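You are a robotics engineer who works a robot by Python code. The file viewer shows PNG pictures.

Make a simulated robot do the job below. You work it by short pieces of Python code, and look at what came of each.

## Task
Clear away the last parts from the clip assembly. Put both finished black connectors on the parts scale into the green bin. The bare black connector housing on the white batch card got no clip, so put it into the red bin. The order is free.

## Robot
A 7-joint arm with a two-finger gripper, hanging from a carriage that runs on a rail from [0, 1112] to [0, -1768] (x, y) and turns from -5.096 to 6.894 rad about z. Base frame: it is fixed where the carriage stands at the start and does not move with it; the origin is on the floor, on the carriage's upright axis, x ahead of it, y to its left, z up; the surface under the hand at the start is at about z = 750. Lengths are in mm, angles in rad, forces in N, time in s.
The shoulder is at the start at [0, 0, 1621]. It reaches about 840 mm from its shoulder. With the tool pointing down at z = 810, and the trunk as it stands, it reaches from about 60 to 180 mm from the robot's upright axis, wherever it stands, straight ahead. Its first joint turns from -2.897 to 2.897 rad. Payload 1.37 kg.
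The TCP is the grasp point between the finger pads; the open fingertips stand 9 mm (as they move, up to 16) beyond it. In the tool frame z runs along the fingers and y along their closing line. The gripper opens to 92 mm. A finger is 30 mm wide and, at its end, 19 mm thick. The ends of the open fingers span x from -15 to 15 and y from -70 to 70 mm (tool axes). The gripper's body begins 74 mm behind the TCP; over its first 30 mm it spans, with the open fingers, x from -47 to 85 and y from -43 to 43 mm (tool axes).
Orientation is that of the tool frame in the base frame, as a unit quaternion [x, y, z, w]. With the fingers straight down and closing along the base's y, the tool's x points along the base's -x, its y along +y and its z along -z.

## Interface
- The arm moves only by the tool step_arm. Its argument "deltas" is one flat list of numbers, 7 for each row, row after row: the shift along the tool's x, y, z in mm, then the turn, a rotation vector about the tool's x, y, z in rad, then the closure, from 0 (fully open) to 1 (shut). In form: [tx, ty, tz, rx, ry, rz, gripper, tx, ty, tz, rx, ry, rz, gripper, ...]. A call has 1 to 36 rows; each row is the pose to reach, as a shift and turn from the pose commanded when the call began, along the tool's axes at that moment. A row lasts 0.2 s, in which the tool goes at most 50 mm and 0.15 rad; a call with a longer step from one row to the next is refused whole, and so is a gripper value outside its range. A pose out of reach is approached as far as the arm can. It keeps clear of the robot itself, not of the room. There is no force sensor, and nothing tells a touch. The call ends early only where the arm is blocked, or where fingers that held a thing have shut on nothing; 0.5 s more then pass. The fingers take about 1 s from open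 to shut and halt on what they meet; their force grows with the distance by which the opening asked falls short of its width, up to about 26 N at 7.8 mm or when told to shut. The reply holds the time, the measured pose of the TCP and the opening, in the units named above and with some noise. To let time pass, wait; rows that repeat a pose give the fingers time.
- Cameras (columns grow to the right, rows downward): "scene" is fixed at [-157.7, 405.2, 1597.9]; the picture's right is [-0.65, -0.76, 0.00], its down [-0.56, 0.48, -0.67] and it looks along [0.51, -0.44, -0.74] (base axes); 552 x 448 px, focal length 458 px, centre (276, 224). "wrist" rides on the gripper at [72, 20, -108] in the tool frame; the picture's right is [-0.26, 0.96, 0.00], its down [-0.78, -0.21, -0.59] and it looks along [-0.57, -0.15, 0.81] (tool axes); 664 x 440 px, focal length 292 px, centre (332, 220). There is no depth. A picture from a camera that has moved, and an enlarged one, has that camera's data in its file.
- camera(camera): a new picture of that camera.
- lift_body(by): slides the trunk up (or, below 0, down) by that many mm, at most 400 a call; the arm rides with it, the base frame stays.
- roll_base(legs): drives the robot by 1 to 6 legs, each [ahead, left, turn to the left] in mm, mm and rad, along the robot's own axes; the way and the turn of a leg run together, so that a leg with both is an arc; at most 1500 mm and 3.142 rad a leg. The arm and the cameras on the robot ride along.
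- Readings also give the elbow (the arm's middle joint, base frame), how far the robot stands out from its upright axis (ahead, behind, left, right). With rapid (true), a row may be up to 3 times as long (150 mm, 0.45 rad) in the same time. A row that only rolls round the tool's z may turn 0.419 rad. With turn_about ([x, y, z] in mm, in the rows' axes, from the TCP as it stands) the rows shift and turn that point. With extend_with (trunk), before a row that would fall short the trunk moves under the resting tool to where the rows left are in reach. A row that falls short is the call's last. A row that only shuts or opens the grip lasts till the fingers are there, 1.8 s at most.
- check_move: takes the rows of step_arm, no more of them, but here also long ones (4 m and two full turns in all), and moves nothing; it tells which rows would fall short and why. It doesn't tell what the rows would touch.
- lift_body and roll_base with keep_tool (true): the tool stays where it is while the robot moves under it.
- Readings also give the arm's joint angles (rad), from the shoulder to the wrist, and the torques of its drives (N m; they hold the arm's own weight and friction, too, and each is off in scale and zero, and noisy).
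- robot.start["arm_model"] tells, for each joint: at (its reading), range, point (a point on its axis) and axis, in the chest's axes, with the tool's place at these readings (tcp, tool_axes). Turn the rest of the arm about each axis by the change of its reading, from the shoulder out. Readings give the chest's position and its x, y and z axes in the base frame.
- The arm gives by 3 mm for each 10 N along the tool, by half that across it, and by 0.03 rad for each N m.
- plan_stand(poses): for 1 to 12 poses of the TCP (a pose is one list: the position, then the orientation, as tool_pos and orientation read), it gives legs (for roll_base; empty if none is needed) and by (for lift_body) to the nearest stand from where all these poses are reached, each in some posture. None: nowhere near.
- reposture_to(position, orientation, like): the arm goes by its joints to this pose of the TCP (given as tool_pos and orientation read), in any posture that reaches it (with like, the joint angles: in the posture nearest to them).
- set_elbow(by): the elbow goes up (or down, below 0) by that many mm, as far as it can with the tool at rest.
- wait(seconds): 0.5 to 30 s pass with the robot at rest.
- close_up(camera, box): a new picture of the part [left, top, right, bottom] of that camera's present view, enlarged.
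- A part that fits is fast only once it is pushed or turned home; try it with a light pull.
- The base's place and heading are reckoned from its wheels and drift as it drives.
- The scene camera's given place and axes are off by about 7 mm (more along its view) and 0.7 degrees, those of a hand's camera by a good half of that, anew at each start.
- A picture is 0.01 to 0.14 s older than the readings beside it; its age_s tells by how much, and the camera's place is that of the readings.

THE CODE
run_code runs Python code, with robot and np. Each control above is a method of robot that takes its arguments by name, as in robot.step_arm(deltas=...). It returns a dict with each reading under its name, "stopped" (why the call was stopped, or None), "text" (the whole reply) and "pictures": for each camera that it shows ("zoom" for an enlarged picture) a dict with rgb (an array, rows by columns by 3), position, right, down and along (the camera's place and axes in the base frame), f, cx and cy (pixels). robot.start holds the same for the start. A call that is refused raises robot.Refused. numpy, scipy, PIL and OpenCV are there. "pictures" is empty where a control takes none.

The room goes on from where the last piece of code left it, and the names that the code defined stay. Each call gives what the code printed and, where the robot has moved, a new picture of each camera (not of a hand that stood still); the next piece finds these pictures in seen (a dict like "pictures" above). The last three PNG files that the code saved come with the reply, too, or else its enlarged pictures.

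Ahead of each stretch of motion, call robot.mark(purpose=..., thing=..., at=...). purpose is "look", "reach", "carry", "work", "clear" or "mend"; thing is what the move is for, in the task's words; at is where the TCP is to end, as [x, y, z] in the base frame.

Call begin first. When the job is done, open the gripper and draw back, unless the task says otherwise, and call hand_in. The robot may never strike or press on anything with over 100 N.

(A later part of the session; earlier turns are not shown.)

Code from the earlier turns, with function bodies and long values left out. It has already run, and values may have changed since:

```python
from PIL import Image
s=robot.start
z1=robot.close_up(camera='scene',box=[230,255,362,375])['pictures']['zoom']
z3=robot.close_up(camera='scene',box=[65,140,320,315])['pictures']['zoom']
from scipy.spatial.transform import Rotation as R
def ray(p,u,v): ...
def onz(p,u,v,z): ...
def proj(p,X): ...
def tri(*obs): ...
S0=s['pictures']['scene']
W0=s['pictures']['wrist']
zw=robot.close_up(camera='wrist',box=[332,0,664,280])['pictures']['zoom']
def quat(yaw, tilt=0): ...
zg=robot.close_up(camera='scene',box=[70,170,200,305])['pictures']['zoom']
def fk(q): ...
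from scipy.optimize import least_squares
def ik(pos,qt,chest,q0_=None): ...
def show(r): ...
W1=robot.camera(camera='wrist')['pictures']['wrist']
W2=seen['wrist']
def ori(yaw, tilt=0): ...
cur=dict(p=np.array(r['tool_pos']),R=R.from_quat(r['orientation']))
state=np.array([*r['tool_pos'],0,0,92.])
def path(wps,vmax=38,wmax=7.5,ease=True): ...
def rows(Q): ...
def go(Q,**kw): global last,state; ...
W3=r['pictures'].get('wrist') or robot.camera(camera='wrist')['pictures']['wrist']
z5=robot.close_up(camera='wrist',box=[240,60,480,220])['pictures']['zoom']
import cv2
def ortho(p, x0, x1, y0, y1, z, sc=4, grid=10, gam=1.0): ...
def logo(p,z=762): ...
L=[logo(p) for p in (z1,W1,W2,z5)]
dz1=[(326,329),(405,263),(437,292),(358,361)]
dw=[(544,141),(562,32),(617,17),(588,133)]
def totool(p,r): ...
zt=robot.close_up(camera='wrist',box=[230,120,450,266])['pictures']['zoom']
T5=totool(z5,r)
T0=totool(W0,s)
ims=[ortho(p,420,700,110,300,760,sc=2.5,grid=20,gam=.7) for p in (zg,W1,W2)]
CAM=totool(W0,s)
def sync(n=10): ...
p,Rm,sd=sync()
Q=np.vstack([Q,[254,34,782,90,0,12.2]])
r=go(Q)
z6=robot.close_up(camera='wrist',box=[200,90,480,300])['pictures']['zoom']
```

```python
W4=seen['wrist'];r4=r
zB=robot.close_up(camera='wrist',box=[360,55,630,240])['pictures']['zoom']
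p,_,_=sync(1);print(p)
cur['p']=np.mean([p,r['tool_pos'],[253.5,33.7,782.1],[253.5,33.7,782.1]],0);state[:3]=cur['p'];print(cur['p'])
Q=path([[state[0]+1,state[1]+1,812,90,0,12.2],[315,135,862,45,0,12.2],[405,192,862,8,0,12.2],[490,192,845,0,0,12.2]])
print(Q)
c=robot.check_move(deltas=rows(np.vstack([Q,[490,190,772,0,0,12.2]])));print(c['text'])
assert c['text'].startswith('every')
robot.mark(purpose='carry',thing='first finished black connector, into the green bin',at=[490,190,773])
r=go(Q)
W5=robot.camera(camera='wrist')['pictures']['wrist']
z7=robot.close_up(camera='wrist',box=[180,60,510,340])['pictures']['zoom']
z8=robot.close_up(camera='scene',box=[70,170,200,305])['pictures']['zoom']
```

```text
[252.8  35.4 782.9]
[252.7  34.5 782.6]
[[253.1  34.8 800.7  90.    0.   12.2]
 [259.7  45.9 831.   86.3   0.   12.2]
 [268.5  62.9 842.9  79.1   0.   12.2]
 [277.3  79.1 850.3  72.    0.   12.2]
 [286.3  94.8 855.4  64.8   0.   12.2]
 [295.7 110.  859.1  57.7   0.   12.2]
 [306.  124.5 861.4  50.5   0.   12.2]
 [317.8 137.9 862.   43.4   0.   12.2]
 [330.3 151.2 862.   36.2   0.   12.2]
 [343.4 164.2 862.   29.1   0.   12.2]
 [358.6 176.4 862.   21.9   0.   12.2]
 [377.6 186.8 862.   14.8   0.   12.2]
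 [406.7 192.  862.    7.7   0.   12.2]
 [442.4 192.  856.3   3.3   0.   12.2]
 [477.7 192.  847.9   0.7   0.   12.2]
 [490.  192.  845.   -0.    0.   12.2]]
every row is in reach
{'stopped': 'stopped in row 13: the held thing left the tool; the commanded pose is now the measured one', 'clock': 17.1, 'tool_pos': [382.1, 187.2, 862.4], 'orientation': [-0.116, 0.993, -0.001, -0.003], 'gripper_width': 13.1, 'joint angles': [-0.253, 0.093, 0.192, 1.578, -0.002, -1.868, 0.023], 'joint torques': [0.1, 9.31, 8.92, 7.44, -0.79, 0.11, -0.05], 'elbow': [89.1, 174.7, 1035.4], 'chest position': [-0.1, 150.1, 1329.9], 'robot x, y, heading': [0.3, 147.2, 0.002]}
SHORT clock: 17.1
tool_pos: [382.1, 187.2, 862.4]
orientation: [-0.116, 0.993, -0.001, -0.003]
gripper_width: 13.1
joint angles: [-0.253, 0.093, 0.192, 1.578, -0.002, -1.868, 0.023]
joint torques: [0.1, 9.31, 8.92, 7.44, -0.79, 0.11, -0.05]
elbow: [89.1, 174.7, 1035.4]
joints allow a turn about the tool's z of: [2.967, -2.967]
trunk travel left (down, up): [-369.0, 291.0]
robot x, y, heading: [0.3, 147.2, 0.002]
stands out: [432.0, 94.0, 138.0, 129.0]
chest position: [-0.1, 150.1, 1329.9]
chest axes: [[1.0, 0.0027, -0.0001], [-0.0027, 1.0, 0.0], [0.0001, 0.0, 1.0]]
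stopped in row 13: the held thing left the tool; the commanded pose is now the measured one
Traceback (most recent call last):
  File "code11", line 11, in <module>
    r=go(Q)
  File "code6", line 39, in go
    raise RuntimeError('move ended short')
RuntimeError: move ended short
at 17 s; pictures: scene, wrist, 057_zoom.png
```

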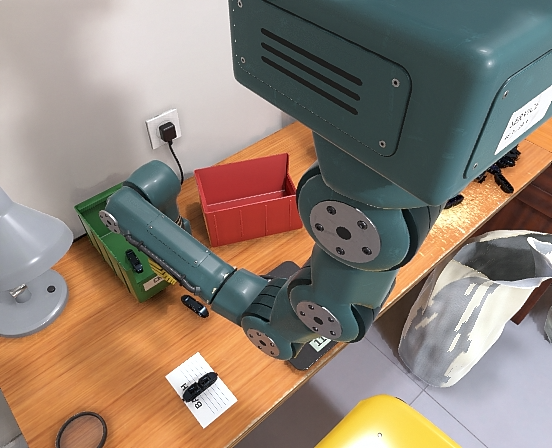

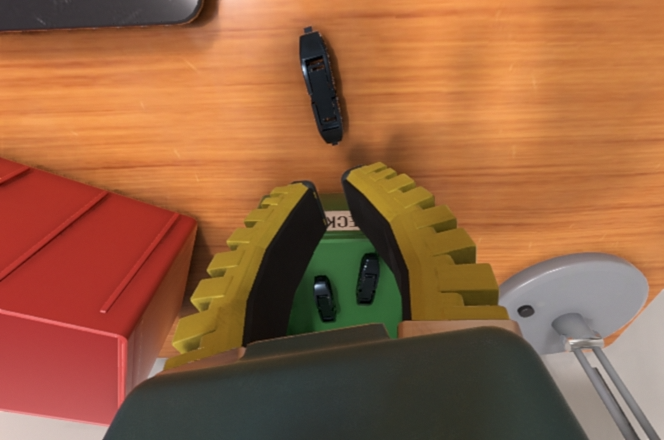

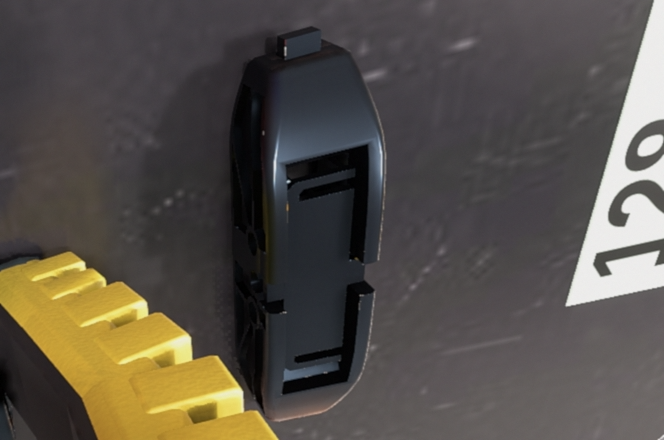

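```python
r5=last;W5=seen['wrist'];S5=seen['scene']
za=robot.close_up(camera='wrist',box=[220,15,430,155])['pictures']['zoom']
zb=robot.close_up(camera='wrist',box=[270,150,410,243])['pictures']['zoom']
zc=robot.close_up(camera='scene',box=[135,250,227,325])['pictures']['zoom']
zd=robot.close_up(camera='wrist',box=[250,200,460,340])['pictures']['zoom']
g=lambda im,ga=.6:(255*(im/255.)**ga).astype('u1')
Image.fromarray(np.hstack([g(za['rgb']),g(zb['rgb'])])).save('a.png')
Image.fromarray(g(zc['rgb'])).resize((1104,896),Image.LANCZOS).save('b.png')
Image.fromarray(np.hstack([g(z6['rgb'],.5),g(zB['rgb'],.5)])).resize((1992,660),Image.LANCZOS).save('c.png')
```

```text
at 17 s; pictures: a.png, b.png, c.png
```

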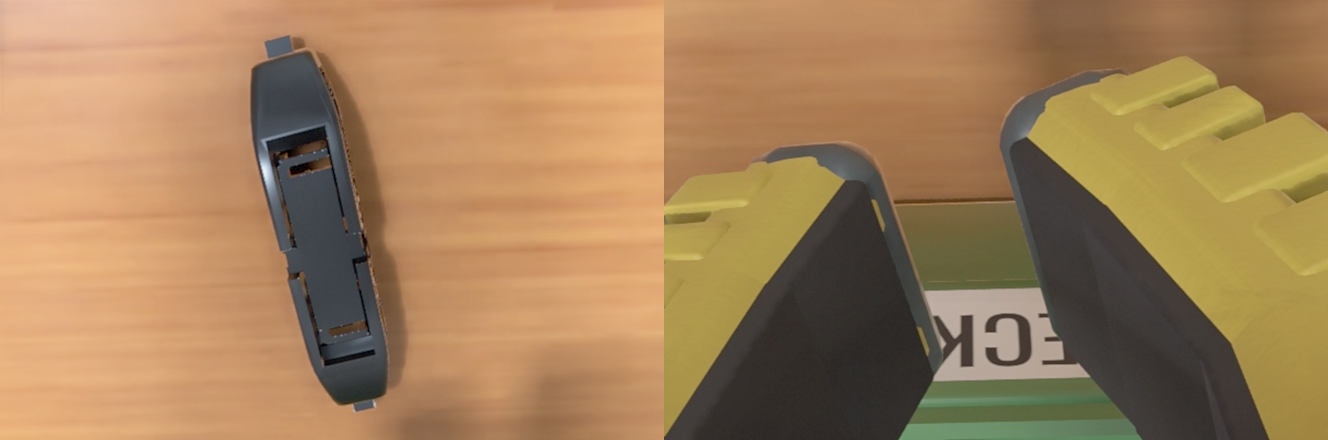

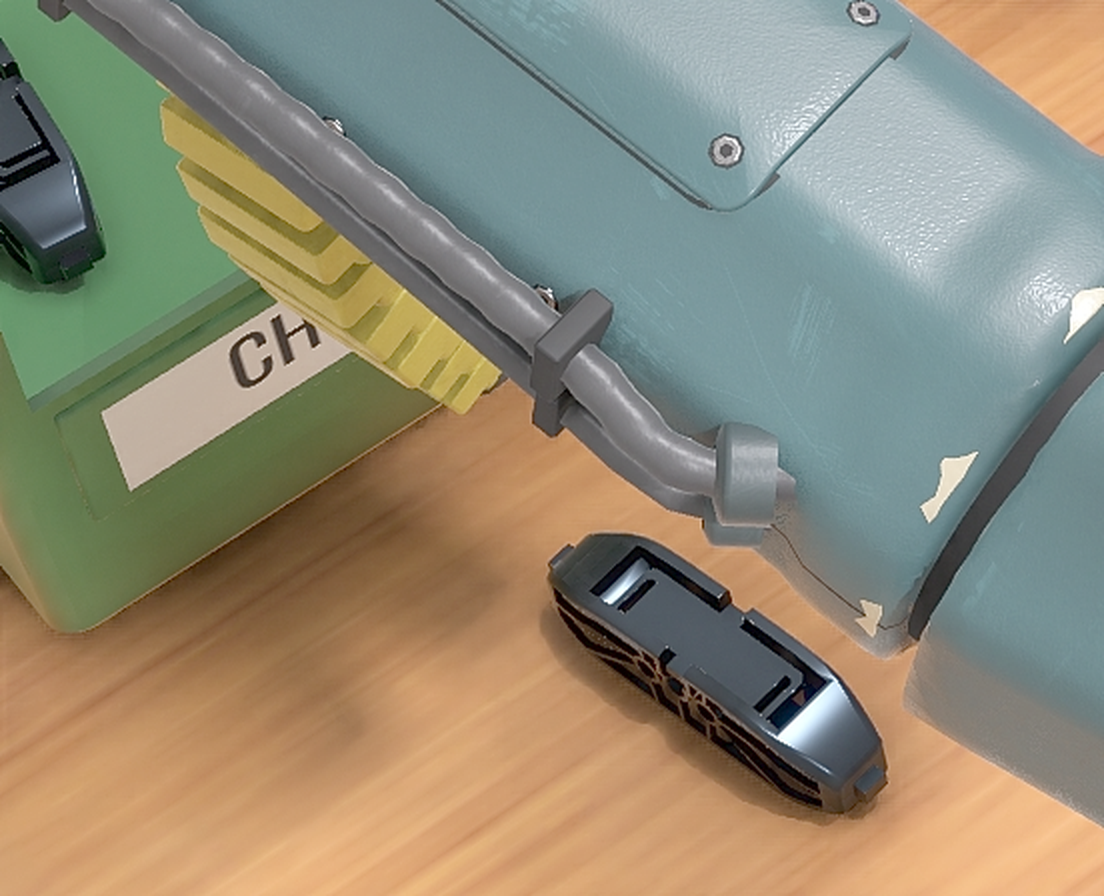

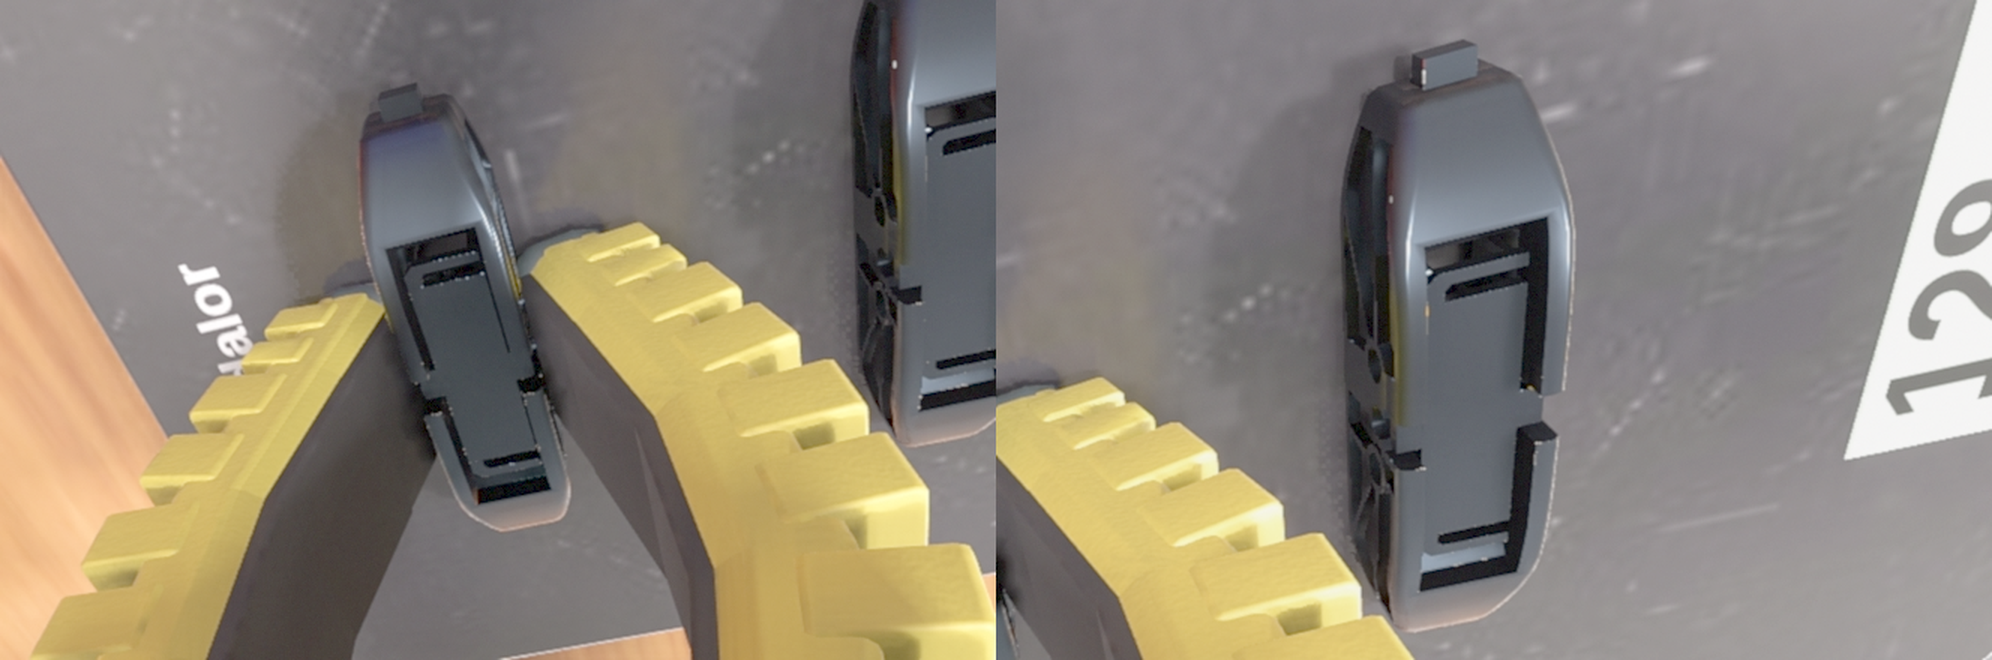

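```python
Tb=totool(zb,r5);Tb['position']=CAM['position']
for z in (8,12,16,20):
    print(z,'L',onz(Tb,222,185,z),onz(Tb,278,350,z),'R',onz(Tb,339,155,z),onz(Tb,360,245,z),'front',onz(Tb,160,143,z),onz(Tb,400,80,z))
# connector B window corners (top face) from two heights
k=664/996
Bc=[((1425-996)*k,248*k),((1549-996)*k,217*k),((1533-996)*k,566*k),((1422-996)*k,591*k)]
print('B',tri((z5,570,77),(zB,*Bc[0])),tri((z5,641,59),(zB,*Bc[1])),tri((z5,579,301),(zB,*Bc[3])))
Ac=[(387*k,250*k),(474*k,227*k),(551*k,488*k),(479*k,504*k)]
for a,b in zip([(209,177),(270,160),(318,359),(267,372)],Ac): print('A',tri((z5,*a),(z6,*b)))
print('display corner',tri((W3,544.5,141.5),(zB,565,306)),'logo r',tri((z5,88,203),(z6,131,178)))
print('scratch',tri((z5,307,138),(z6,341,117)))
ims=[ortho(p,150,310,-15,85,763,sc=5,gam=.55) for p in (W3,W4,z6,zB)]
Image.fromarray(np.hstack(ims)).save('o.png')
# fallen one
for a,b in zip([(267,141),(326,127),(375,353),(326,366)],[(777/2,733/2),(832/2,685/2),(638/2,547/2),(590/2,591/2)]): print('fallen',tri((za,*a),(zc,*b)),onz(za,*a,769),onz(zc,*b,769))
ims=[ortho(p,280,410,140,230,z,sc=5,gam=.55) for p,z in ((za,768),(za,750),(zc,768),(zc,750))]
Image.fromarray(np.hstack(ims)).save('o2.png')
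```

```text
8 L [ 8.2 -3.5  8. ] [-12.4  -3.6   8. ] R [8.5 8.2 8. ] [-2.   7.8  8. ] front [14.2 -7.8  8. ] [14.6 15.6  8. ]
12 L [ 6.1 -4.3 12. ] [-15.3  -4.5  12. ] R [ 6.3  7.8 12. ] [-4.5  7.3 12. ] front [12.2 -8.8 12. ] [12.6 15.4 12. ]
16 L [ 3.9 -5.2 16. ] [-18.2  -5.3  16. ] R [ 4.1  7.4 16. ] [-7.   6.9 16. ] front [10.2 -9.8 16. ] [10.7 15.2 16. ]
20 L [ 1.7 -6.  20. ] [-21.1  -6.2  20. ] R [ 2.   6.9 20. ] [-9.5  6.4 20. ] front [  8.2 -10.8  20. ] [ 8.7 15.  20. ]
B (array([189.4,  12.4, 781.8]), [0.2, 0.2]) (array([176.2,  13.2, 780.2]), [0.1, 0.1]) (array([188. ,  61.3, 779.1]), [0.4, 0.4])
A (array([259.3,  15.4, 775.6]), [1.2, 1.2])
A (array([246.2,  14.2, 778.5]), [0.9, 0.9])
A (array([246.4,  60.9, 779.6]), [1.2, 1.2])
A (array([258.8,  62.2, 778.3]), [1.4, 1.4])
display corner (array([126.1,  65.6, 764.6]), [0.0, 0.0]) logo r (array([290.2,  16.8, 763.5]), [0.3, 0.3])
scratch (array([239.6,  17. , 759. ]), [0.5, 0.5])
fallen (array([339.1, 180. , 746.2]), [9.0, 9.0]) [333.4 173.6 769. ] [328.4 194.4 769. ]
fallen (array([330.4, 183.5, 770. ]), [1.9, 1.9]) [331.4 185.1 769. ] [330.1 181.6 769. ]
fallen (array([373.1, 193.3, 774.9]), [0.5, 0.5]) [375.4 193.7 769. ] [376.5 191.4 769. ]
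fallen (array([396.9, 186.8, 726.4]), [7.4, 7.4]) [377.9 182.8 769. ] [374.3 203.  769. ]
at 17 s; pictures: o.png, o2.png
```

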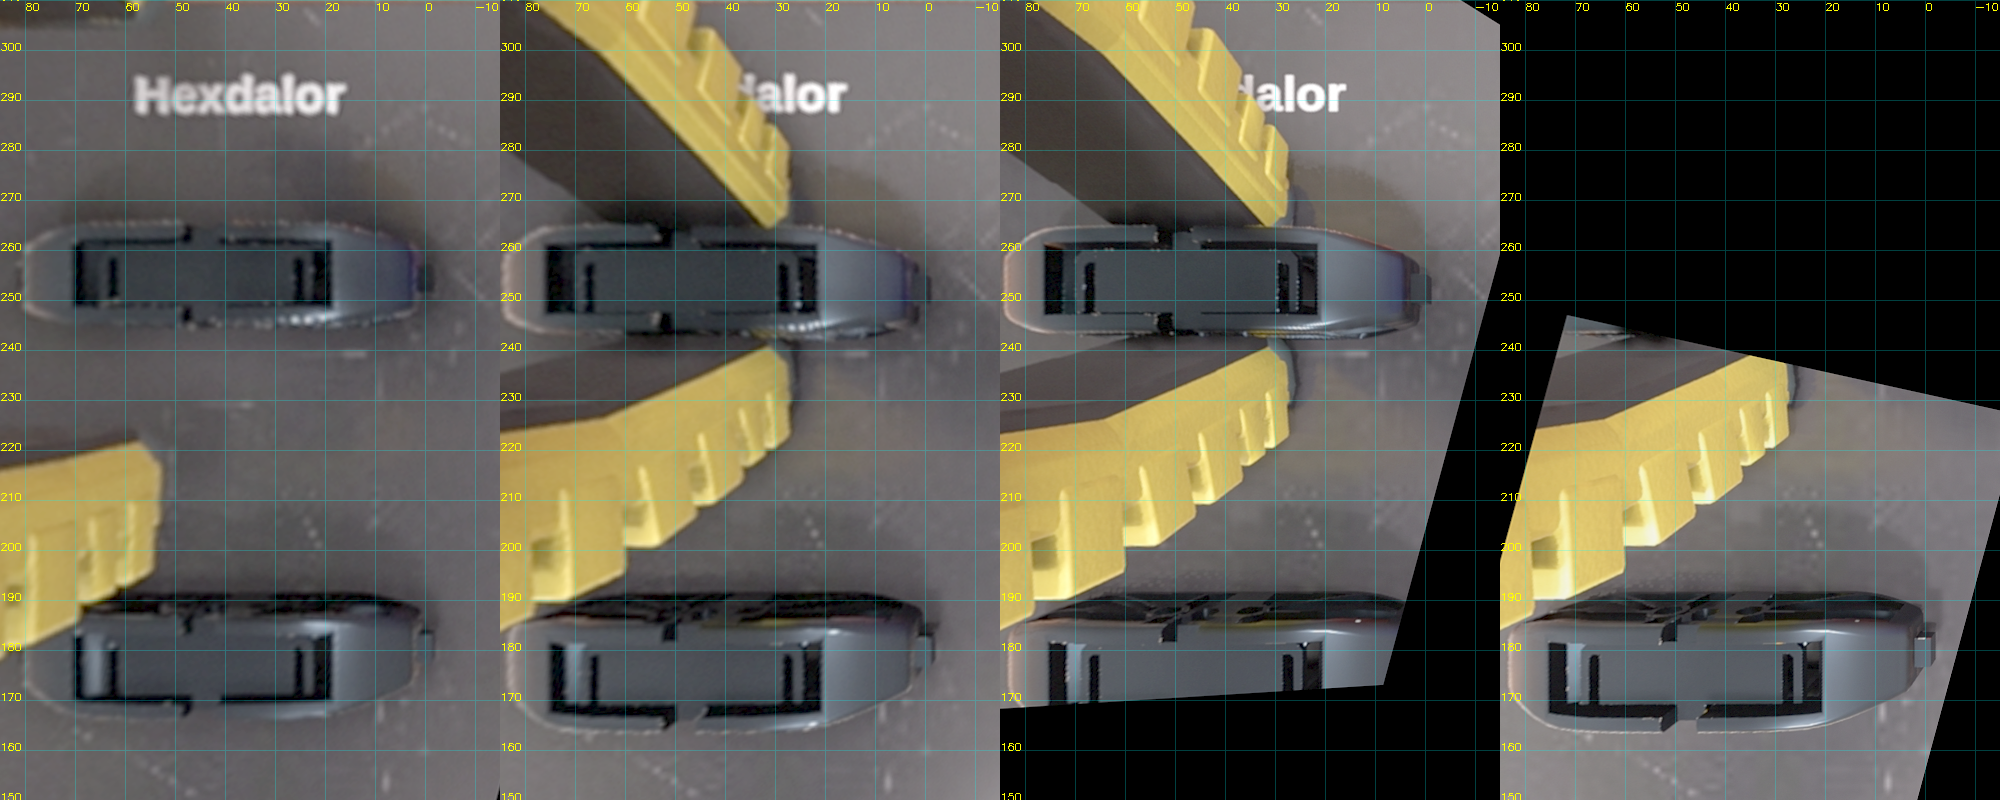

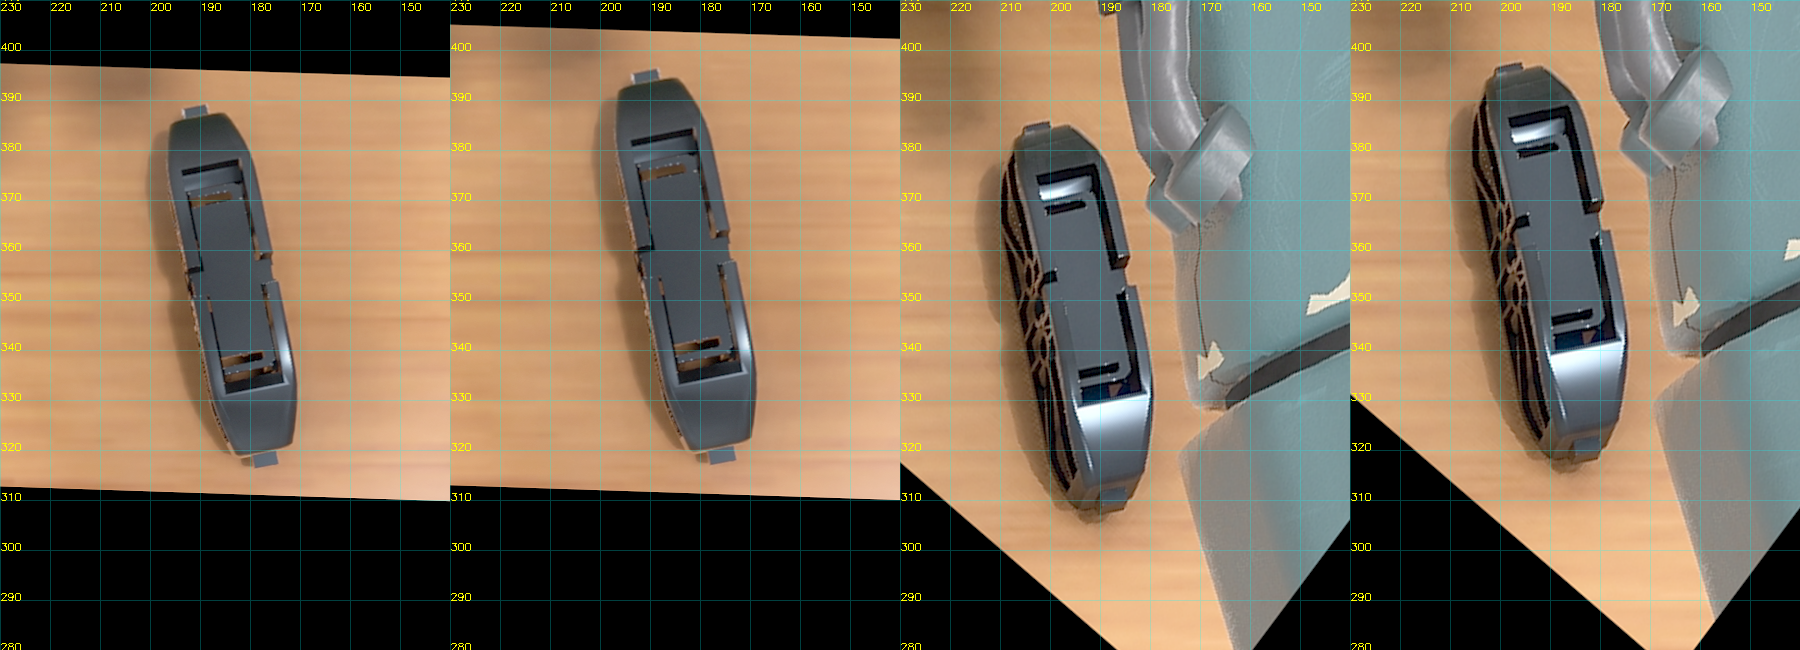

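```python
views={'S0':S0,'W0':W0,'W1':W1,'W2':W2,'W3':W3,'W4':W4,'W5':W5,'z1':z1,'z3':z3,'z5':z5,'z6':z6,'zB':zB,'za':za,'zc':zc,'zw':zw,'zg':zg,'zd':zd}
isS=lambda p:abs(p['position'][2]-1597.9)<1
sift=cv2.SIFT_create(contrastThreshold=0.008);F={}
X0,X1,Y0,Y1,SC=60,700,-340,420,1.5
for n,p in views.items():
    im=ortho(p,X0,X1,Y0,Y1,755,sc=SC,grid=0);gr=cv2.cvtColor(im,cv2.COLOR_RGB2GRAY)
    m=cv2.erode((im.sum(-1)>0).astype('u1'),np.ones((9,9)))
    kp,d=sift.detectAndCompute(cv2.GaussianBlur(gr,(0,0),.8),m)
    F[n]=(np.array([[X1-k.pt[1]/SC,Y1-k.pt[0]/SC,755] for k in kp]),d,np.array([k.angle for k in kp]))
M=[];ns=list(views)
for i,a in enumerate(ns):
  for b in ns[i+1:]:
    if np.linalg.norm(views[a]['position']-views[b]['position'])<10: continue
    A,da,aa=F[a];B,db,ab=F[b]
    near=(np.linalg.norm(A[:,None]-B[None],axis=2)<30).astype('u1')
    mm=cv2.BFMatcher().knnMatch(da,db,k=2,mask=near);cnt=0
    for m in mm:
        if len(m)==2 and m[0].distance<0.6*m[1].distance and m[0].distance<200:
            ia,ib=m[0].queryIdx,m[0].trainIdx
            if abs((aa[ia]-ab[ib]+180)%360-180)>15: continue
            ua,ub=proj(views[a],A[ia]),proj(views[b],B[ib]);X,e=tri((views[a],*ua),(views[b],*ub))
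            if e[0]<5 and 730<X[2]<790: M.append((a,b,ua,ub,X));cnt+=1
    if cnt>3: print(a,b,cnt,end='; ')
def cls(m):
    X=m[4];c=views[m[0]]['rgb'][int(np.clip(m[2][1],0,439)),int(np.clip(m[2][0],0,views[m[0]]['rgb'].shape[1]-1))].astype(int)
    if 95<X[0]<308 and -38<X[1]<118:
        if -12<X[1]<85 and (abs(X[0]-253)<20 or abs(X[0]-183)<20): return -1
        return 1
    if c[0]>c[1]>c[2] and c[0]-c[2]>50 and c[1]>0.45*c[0] and not(80<X[0]<325 and -55<X[1]<135) and not (305<X[0]<400 and 160<X[1]<210): return 0
    return -1
M2=[(m,cls(m)) for m in M if cls(m)>=0];print(len(M2),sum(c for _,c in M2))
def fix(p,x):
    e=x[6:12] if isS(p) else x[:6];Mx=np.array([p[k] for k in ('right','down','along')]).T
    q=dict(p);q['position']=p['position']+Mx@e[:3];N=Mx@R.from_rotvec(np.radians(e[3:])).as_matrix()
    q['right'],q['down'],q['along']=N.T;return q
def res(x):
    V={n:fix(p,x) for n,p in views.items()};o=[]
    for (a,b,ua,ub,_),c in M2: o+=list((onz(V[a],*ua,x[12+c])-onz(V[b],*ub,x[12+c]))[:2]/2.5)
    return np.r_[o,x[:3]/3,x[3:6]/.3,x[6:9]/6,x[9:12]/.5]
sol=least_squares(res,np.r_[np.zeros(12),750,763],loss='soft_l1');CAL=sol.x
print(np.round(CAL,2).tolist(),np.median(abs(sol.fun))*2.5,np.sqrt(np.diag(np.linalg.inv(sol.jac.T@sol.jac))))
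fx=lambda p:fix(p,CAL)
X,e=tri((fx(zc),465/2,413/2),(fx(zb),526,58));print('last rib corner',X,e,R.from_quat(r5['orientation']).inv().apply(X-r5['tool_pos']))
for a,b in zip([(326,127),(267,141),(326,366),(375,353)],[(777/2,733/2),(832/2,685/2),(638/2,547/2),(590/2,591/2)]): print('fallen',tri((fx(za),*a),(fx(zc),*b)))
Tc=fix(Tb,CAL)
for z in (4,8,12,16):
    print(z,'L',onz(Tc,222,185,z),onz(Tc,278,350,z),'R',onz(Tc,339,155,z),onz(Tc,360,245,z),'front',onz(Tc,160,143,z),onz(Tc,400,80,z),'rib',onz(Tc,526,58,z))
```

```text
S0 W0 101; S0 W1 158; S0 W2 100; S0 W3 23; S0 W4 16; S0 W5 18; S0 zw 95; W0 W1 117; W0 W2 83; W0 W3 4; W0 W4 4; W0 z1 5; W0 z3 18; W1 W2 197; W1 W4 5; W1 W5 13; W1 z1 7; W1 z3 12; W1 zw 70; W2 W3 18; W2 W4 6; W2 W5 4; W2 z1 21; W2 z3 23; W2 z5 8; W2 zw 95; W3 W4 89; W3 W5 13; W3 z1 45; W3 z3 16; W3 z6 11; W3 zB 10; W3 zw 7; W4 W5 12; W4 z1 11; W4 z3 10; W4 z5 14; W4 zw 9; W5 z1 4; W5 z3 17; W5 zc 5; W5 zw 9; z1 z5 27; z1 z6 17; z1 zw 13; z3 z5 13; z3 z6 6; z3 zw 96; z5 z6 18; z5 zB 10; za zc 5; zw zg 10; 1656 334
[-0.61, -2.38, -3.07, -0.09, 0.13, -0.34, 14.01, -2.45, 6.21, -0.06, -0.32, 0.05, 746.94, 764.87] 0.3492606422229443 [0.2 2.5 3.3 0.  0.  0.  1.7 3.  3.1 0.1 0.1 0.  4.1 4.1]
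last rib corner [360.5 210.8 851.3] [0.6, 0.6] [15.5 28.  11.1]
fallen (array([328.8, 184.1, 762.1]), [0.1, 0.1])
fallen (array([330.9, 171.6, 761.8]), [0.6, 0.6])
fallen (array([376.6, 181.7, 763.3]), [0.4, 0.4])
fallen (array([373.9, 193.3, 763.9]), [0.1, 0.1])
4 L [13.3 -2.4  4. ] [-6.9 -2.4  4. ] R [13.6  9.1  4. ] [3.4 8.7 4. ] front [19.  -6.6  4. ] [19.6 16.2  4. ] rib [18.8 27.5  4. ]
8 L [11.1 -3.2  8. ] [-9.8 -3.2  8. ] R [11.4  8.7  8. ] [0.9 8.3 8. ] front [17.  -7.6  8. ] [17.6 16.   8. ] rib [16.8 27.7  8. ]
12 L [ 8.9 -4.  12. ] [-12.7  -4.1  12. ] R [ 9.2  8.2 12. ] [-1.7  7.8 12. ] front [15.1 -8.6 12. ] [15.7 15.8 12. ] rib [14.8 27.9 12. ]
16 L [ 6.7 -4.9 16. ] [-15.6  -4.9  16. ] R [ 7.   7.8 16. ] [-4.2  7.4 16. ] front [13.1 -9.6 16. ] [13.7 15.7 16. ] rib [12.8 28.1 16. ]
at 17 s; pictures: none, as the robot has not moved
```

```python
import time
p,_,_=sync(1);cur['p']=np.mean([p,r5['tool_pos']],0);cur['R']=R.from_quat(r5['orientation']);state=np.array([*cur['p'],13.3,0,46.]);print(state)
robot.mark(purpose='mend',thing='first finished black connector, fallen on the table',at=[353,181,765])
Q=path([[354,181,805,12,0,46],[353,181,765,12,0,46]],vmax=22)
r=go(np.vstack([Q,[353,181,765,12,0,0]]))
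BOX=[250,100,450,275]
def grab():
    c=robot.close_up(camera='wrist',box=BOX);return c['pictures']['zoom'],c
G=[grab()[0]]
r=go(np.array([[353,181,770,12,0,0],[353,181,775,12,0,0]]))
G.append(grab()[0])
for i in range(2):
    time.sleep(0.8);z,c=grab();G.append(z);print(c['text'])
Image.fromarray(np.vstack([np.hstack([g(z['rgb']) for z in G[:2]]),np.hstack([g(z['rgb']) for z in G[2:]])])).save('g.png')
```

```text
[382.4 187.4 862.3  13.3   0.   46. ]
{'stopped': None, 'clock': 19.6, 'tool_pos': [353.8, 180.9, 766.3], 'orientation': [-0.105, 0.994, -0.001, 0.0], 'gripper_width': 8.9, 'joint angles': [-0.257, 0.033, 0.084, 1.457, -0.002, -1.574, 0.049], 'joint torques': [-0.67, 7.29, 6.9, 6.31, -0.54, 0.25, -0.01], 'elbow': [60.0, 165.9, 1022.4], 'chest position': [-0.0, 150.1, 1330.0], 'robot x, y, heading': [0.2, 147.2, 0.002]}
{'stopped': None, 'clock': 20.6, 'tool_pos': [352.5, 181.4, 774.6], 'orientation': [-0.105, 0.994, -0.001, 0.0], 'gripper_width': 7.3, 'joint angles': [-0.26, 0.021, 0.098, 1.484, -0.002, -1.602, 0.051], 'joint torques': [-0.02, 8.21, 7.88, 6.95, -0.75, -0.1, -0.07], 'elbow': [54.6, 163.9, 1025.1], 'chest position': [0.1, 150.1, 1329.9], 'robot x, y, heading': [0.2, 147.2, 0.002]}
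2.51 times; it has an f, cx and cy of its own
2.51 times; it has an f, cx and cy of its own
at 21 s; pictures: scene, wrist, g.png
```

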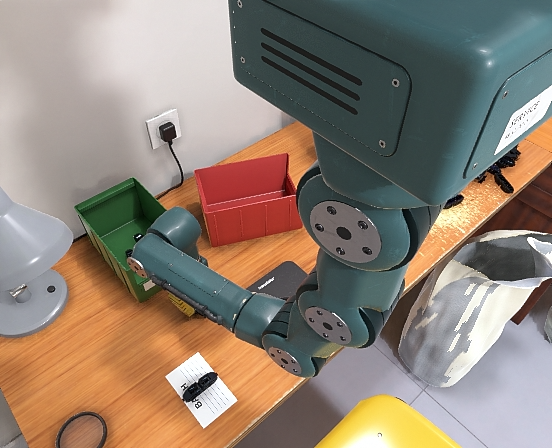

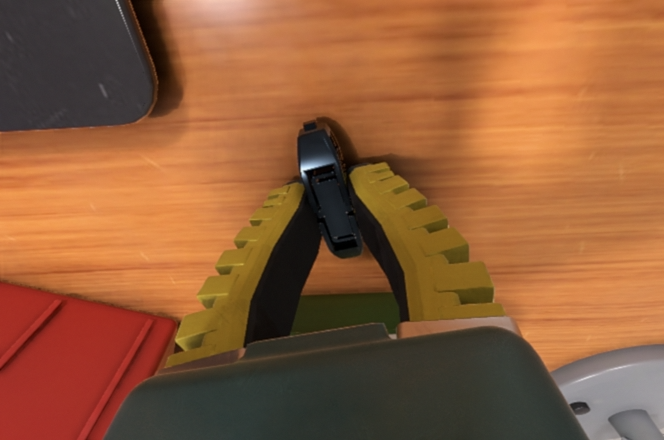

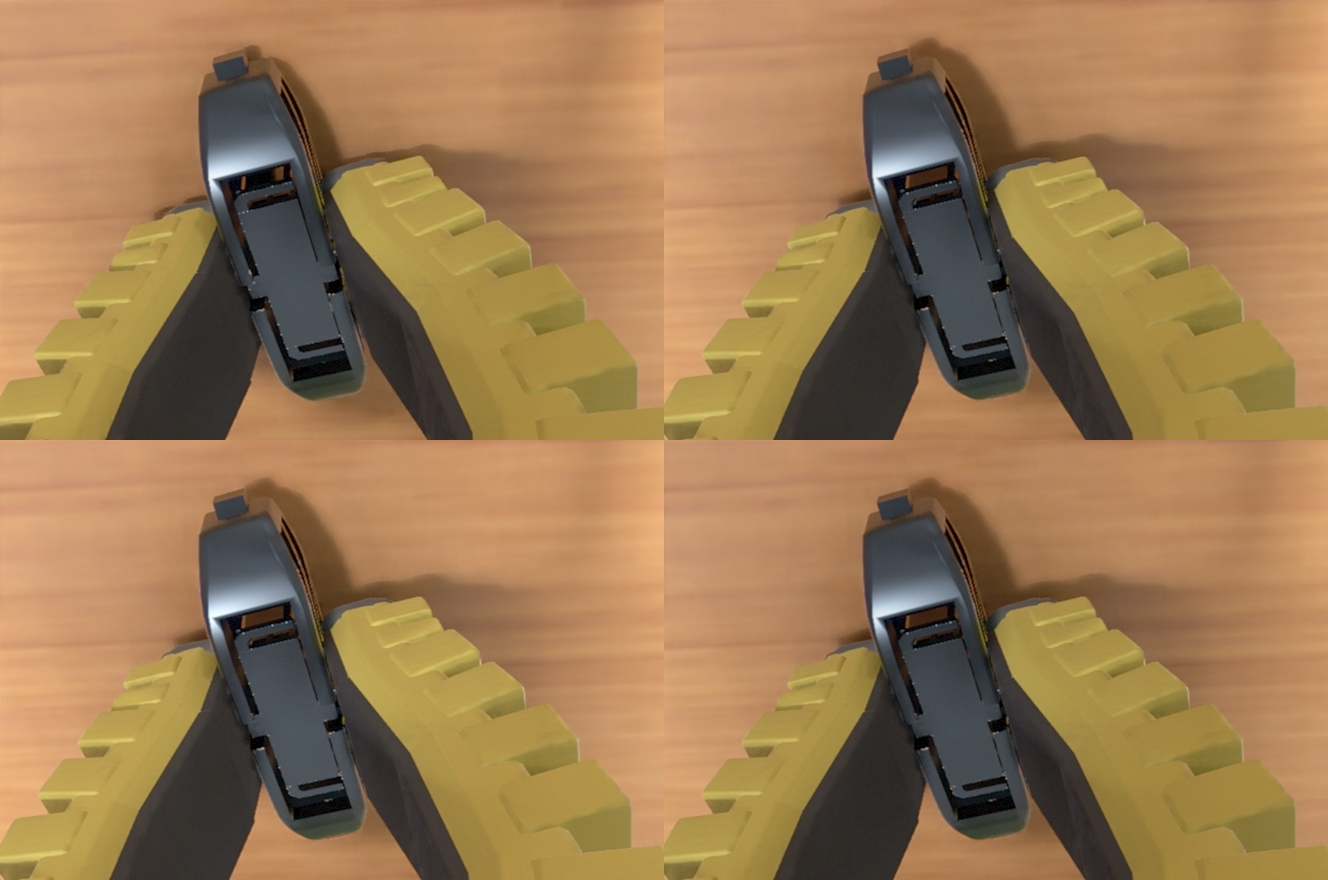

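```python
r6=r;W6=seen['wrist']
ims=[ortho(fx(p),420,700,110,300,757,sc=3,grid=10,gam=.7) for p in (zg,zd)]
Image.fromarray(np.hstack(ims)).save('o.png')
Z=fx(zg)
print('floor back corners',onz(Z,163,224,750),onz(Z,302,149,750))
print('rim h',tri((Z,271,25),(fx(zw),530,411)),tri((Z,455,208),(fx(W2),616,263)))
print('rim',[onz(Z,u,v,862) for u,v in [(75,121),(271,25),(455,208),(247,333)]])
for z in (795,800,810):print('lip',z,onz(Z,291,378,z),onz(Z,455,275,z))
print('base',onz(Z,293,441,747),onz(Z,473,330,747),onz(fx(zb),280,202,747))
def inhand(p,r):
    T=totool(p,r);T['position']=CAM['position']
    for k in ('right','down','along'):T[k]=CAM[k]
    return fix(T,CAL)
T=inhand(G[-1],r6)
for z in (0,2,4,6): 
    w=np.array([onz(T,u,v,z) for u,v in [(215,178),(291,162),(351,367),(293,381)]]);print(z,w.mean(0),np.linalg.norm(w[0]+w[1]-w[2]-w[3])/2,w[:,:2].tolist())
print(onz(T,228,52,11))
```

```text
floor back corners [664.8 245.7 750. ] [664.7 130.7 750. ]
rim h (array([663.8, 124.7, 872.6]), [1.4, 1.4]) (array([427.5, 124.7, 877.2]), [3.7, 3.7])
rim [array([678.9, 268.2, 862. ]), array([678. , 120.4, 862. ]), array([444.8, 117.2, 862. ]), array([443. , 266.1, 862. ])]
lip 795 [448.1 250.7 795. ] [450.  125.4 795. ]
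lip 800 [444.3 251.6 800. ] [446.2 127.  800. ]
lip 810 [436.6 253.3 810. ] [438.5 130.3 810. ]
base [439.8 266.1 747. ] [437.8 127.  747. ] [437.9 184.1 747. ]
0 [1.9 2.5 0. ] 46.217299285901525 [[25.213227990729912, -4.256289083228076], [24.810192927714468, 8.546599267166064], [-20.84547889665656, 8.927065251614533], [-21.55273046745664, -3.0884433921378864]]
2 [0.6 2.2 2. ] 47.063968720597785 [[24.29736089918842, -4.725337633894306], [23.886942508409597, 8.31209090836722], [-22.605110118203797, 8.699526770436215], [-23.32531805592471, -3.5360978054061043]]
4 [-0.8  1.8  4. ] 47.91063815529406 [[23.381493807646933, -5.194386184560539], [22.963692089104732, 8.07758254956837], [-24.364741339751063, 8.471988289257899], [-25.097905644392767, -3.983752218674315]]
6 [-2.1  1.5  6. ] 48.75730758999033 [[22.46562671610544, -5.663434735226772], [22.04044166979986, 7.843074190769526], [-26.124372561298316, 8.244449808079583], [-26.870493232860852, -4.431406631942533]]
[41.2  2.2 11. ]
at 21 s; pictures: o.png
```

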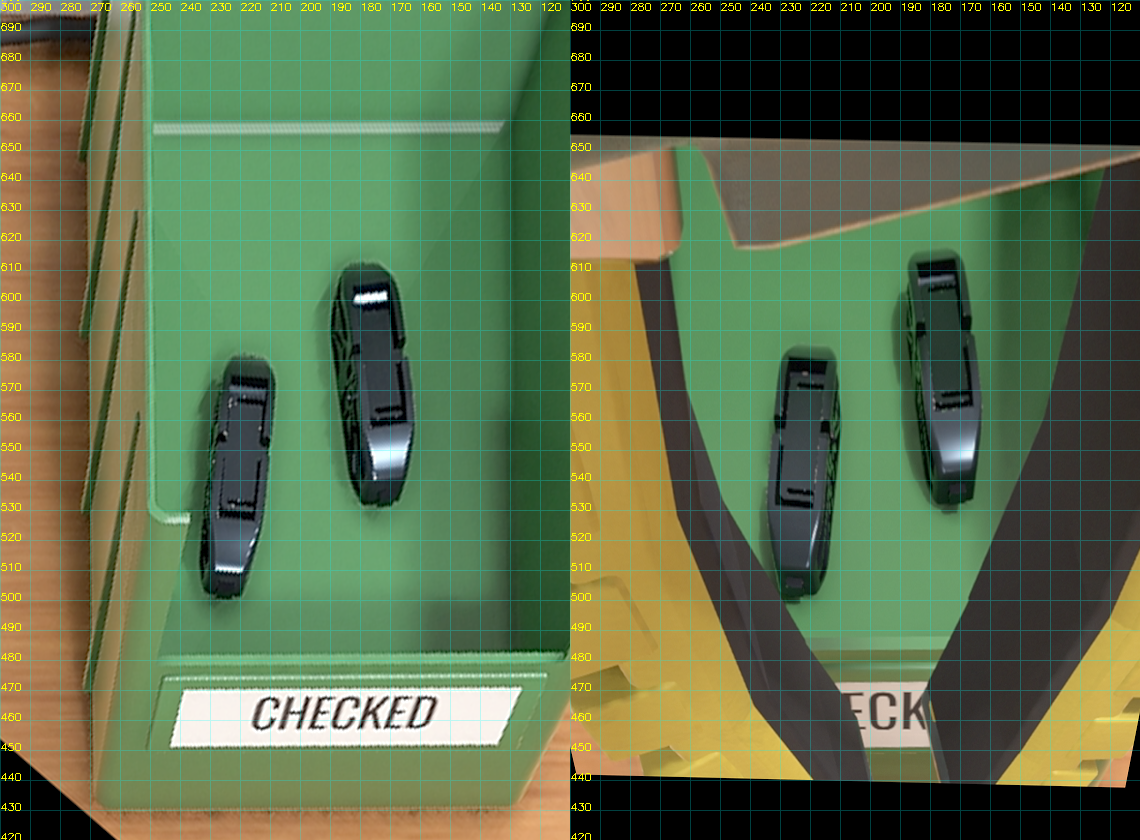

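```python
def onx(p,u,v,x):
    o,d=ray(p,u,v);return o+d*(x-o[0])/d[0]
print([onx(inhand(W5,r5),u,v,15) for u,v in [(500,307),(497,290),(492,264),(475,243),(457,216)]])
print([onx(inhand(W3,r5),u,v,15) for u,v in [(514,313),(508,293),(502,268),(485,235),(475,207)]])
cur['p']=np.array([353,181,775.3]);state[:3]=cur['p']
Q=path([[362,181,815,11,0,0],[405,181,842,8,0,0],[465,180,842,5,0,0],[487,180,832,5,0,0]],vmax=28)
print(Q)
c=robot.check_move(deltas=rows(np.vstack([Q,[487,180,768,5,0,0]])));print(c['text'])
assert c['text'].startswith('every')
robot.mark(purpose='carry',thing='first finished black connector, into the green bin',at=[487,180,769])
r=go(Q);r7=r
W7=robot.camera(camera='wrist')['pictures']['wrist']
z7=robot.close_up(camera='wrist',box=[180,40,510,300])['pictures']['zoom']
z8=robot.close_up(camera='scene',box=[0,130,240,325])['pictures']['zoom']
G.append(grab()[0])
Image.fromarray(np.hstack([g(z['rgb']) for z in G[-2:]])).save('g.png')
Image.fromarray(g(z7['rgb'])).save('a.png');Image.fromarray(z8['rgb']).save('b.png')
```

```text
[array([ 15. ,  43.1, -69.2]), array([ 15. ,  44.4, -64.8]), array([ 15. ,  46.6, -57. ]), array([ 15. ,  45.6, -48.8]), array([ 15. ,  45.2, -35.9])]
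[array([ 15. ,  45.1, -71.1]), array([ 15. ,  46.2, -66. ]), array([ 15. ,  48.2, -58.8]), array([ 15. ,  49.2, -46.4]), array([ 15. ,  51.5, -33.3])]
[[353.9 181.  788.3  11.8   0.    0. ]
 [361.1 181.  813.2  11.1   0.    0. ]
 [378.6 181.  832.    9.7   0.    0. ]
 [402.4 181.  841.9   8.2   0.    0. ]
 [428.4 180.7 842.    6.5   0.    0. ]
 [454.4 180.1 842.    5.2   0.    0. ]
 [479.3 180.  836.8   5.    0.    0. ]
 [487.  180.  832.    5.    0.    0. ]]
every row is in reach
{'stopped': None, 'clock': 22.7, 'tool_pos': [487.4, 179.4, 831.6], 'orientation': [-0.044, 0.999, 0.001, 0.002], 'gripper_width': 7.3, 'joint angles': [-0.183, 0.525, 0.058, 1.007, 0.0, -1.587, 0.096], 'joint torques': [-0.78, 13.91, 9.7, 7.04, -0.85, 0.09, -0.02], 'elbow': [189.8, 186.0, 1081.7], 'chest position': [0.1, 150.1, 1329.9], 'robot x, y, heading': [0.3, 147.2, 0.002]}
at 23 s; pictures: scene, wrist, g.png, a.png, b.png
```

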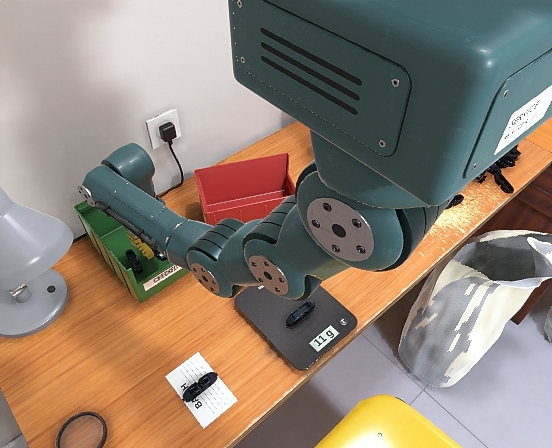

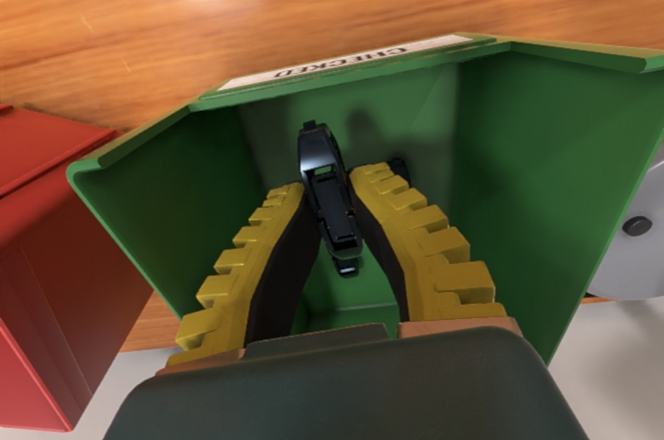

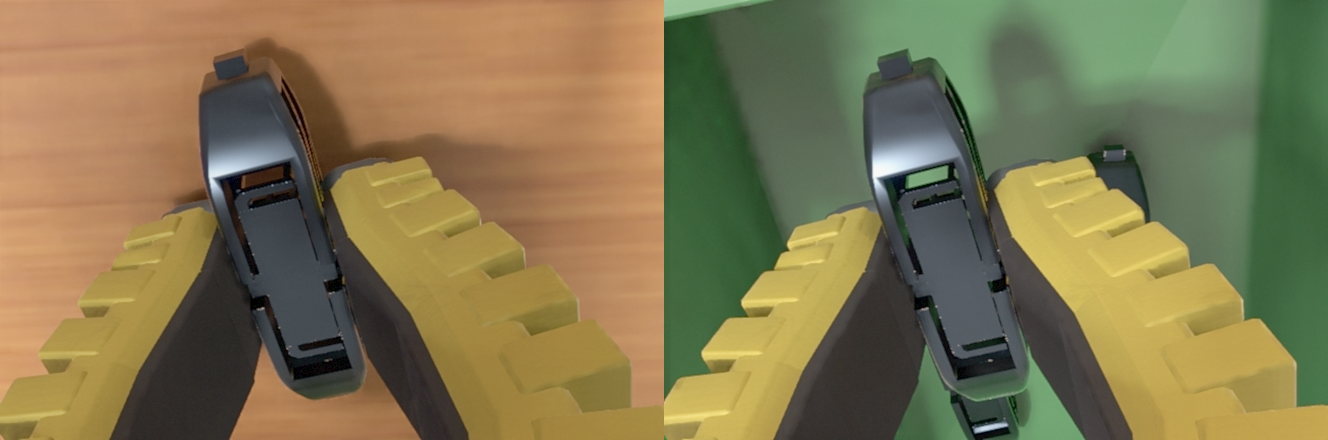

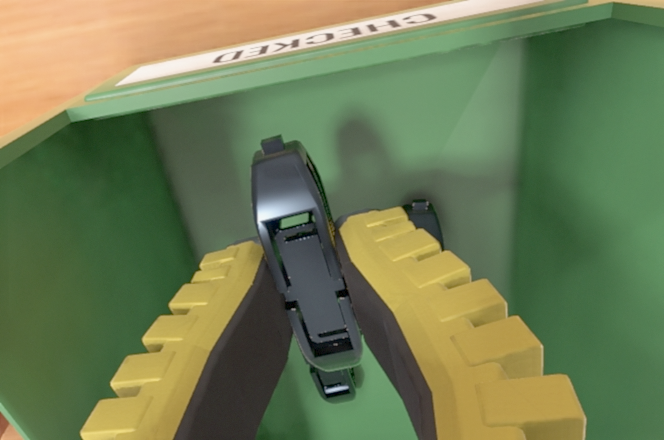

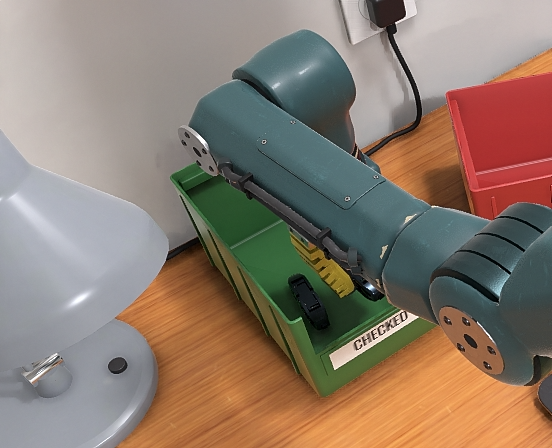

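```python
Z7=fx(z7);V7=fx(W7)
print('label corners',tri((Z7,116,86),(Z,450,314)),tri((Z7,140,65),(Z,450,314)),tri((Z7,116,86),(Z,446,291)))
for z in (798,803,808): print('lip inner',z,onz(Z7,72,121,z),onz(Z7,300,81,z),onz(Z7,611,18,z))
print('rim corners',tri((V7,68,170),(Z,455,208)),tri((V7,660,62),(Z,247,333)))
for z in (860,865):print('rim inner',onz(V7,76,178,z),onz(V7,178,316,z),onz(V7,655,150,z),onz(V7,547,362,z))
print('floor edges',onz(Z7,150,115,751),onz(Z7,196,255,751),onz(Z7,525,45,751),onz(Z7,510,300,751),'back',onz(V7,310,315,751),onz(V7,392,305,751))
print('C2 tab',onz(Z7,420,203,759))
Xa=np.array([500.5,225.3,757]);u=proj(fx(zd),Xa);print(tri((Z7,420,203),(fx(zd),*u)))
Xa=np.array([501,225,757]);u=proj(Z,Xa);print(tri((Z7,420,203),(Z,*u)))
```

```text
label corners (array([434.8, 137.5, 784.1]), [5.1, 5.1]) (array([431.4, 142.6, 786.1]), [0.7, 0.7]) (array([432.1, 141.9, 808.7]), [0.1, 0.1])
lip inner 798 [440.4 121.8 798. ] [440.9 186.9 798. ] [439.5 266.3 798. ]
lip inner 803 [439.4 124.3 803. ] [439.9 187.2 803. ] [438.5 263.8 803. ]
lip inner 808 [438.4 126.9 808. ] [438.8 187.4 808. ] [437.6 261.3 808. ]
rim corners (array([434.3, 122.1, 873.4]), [0.9, 0.9]) (array([435.8, 266.5, 867.5]), [2.2, 2.2])
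rim inner [440.7 109.3 860. ] [511.3 107.1 860. ] [460.7 281.3 860. ] [581.2 281.6 860. ]
rim inner [438.9 114.6 865. ] [505.1 112.6 865. ] [457.6 275.9 865. ] [570.7 276.2 865. ]
floor edges [452.7 127.2 751. ] [513.5 125.8 751. ] [452.2 262.4 751. ] [562.  264.7 751. ] back [668.2 127.  751. ] [665.8 213.5 751. ]
C2 tab [501.1 223.4 759. ]
(array([504.2, 225.2, 752.8]), [0.8, 0.8])
(array([503.8, 224.3, 753.5]), [0.0, 0.0])
at 23 s; pictures: none, as the robot has not moved
```

```python
wB=np.array([onz(fx(zB),*b,781) for b in Bc]);cB=wB.mean(0);d=wB[2]+wB[3]-wB[0]-wB[1];yB=np.degrees(np.arctan2(d[1],d[0]));print(cB,yB,np.linalg.norm(d)/2)
for cz in (1260,1245,1230):
    q,e,pts=ik(np.array([620,213,769.]),ori(12,18).as_quat(),np.array([0,150,cz]));print(cz,np.round(q,2).tolist(),round(e,2))
robot.mark(purpose='carry',thing='first finished black connector, into the green bin',at=[485,180,769])
r=go(path([[485,180,769,5,0,0]],vmax=22))
G.append(grab()[0]);W8=robot.camera(camera='wrist')['pictures']['wrist']
Image.fromarray(np.hstack([g(z['rgb']) for z in G[-2:]])).save('g.png')
```

```text
[181.   32.8 781. ] 91.90691599331579 47.12307585083684
1260 [-0.2, 1.1, -0.22, 0.34, 0.0, -0.88, -0.01] 6.99
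1245 [-0.2, 1.12, -0.22, 0.34, 0.0, -0.93, -0.01] 1.77
1230 [-0.2, 1.01, -0.16, 0.54, 0.0, -1.07, -0.01] 0.02
{'stopped': None, 'clock': 23.9, 'tool_pos': [486.9, 180.2, 772.0], 'orientation': [-0.046, 0.999, 0.001, 0.002], 'gripper_width': 8.9, 'joint angles': [-0.183, 0.639, -0.063, 0.768, 0.0, -1.34, 0.096], 'joint torques': [-0.71, 12.6, 8.35, 5.62, -0.57, 0.45, 0.01], 'elbow': [202.1, 189.8, 1093.8], 'chest position': [0.2, 150.1, 1330.1], 'robot x, y, heading': [0.2, 147.2, 0.002]}
at 24 s; pictures: scene, wrist, g.png
```

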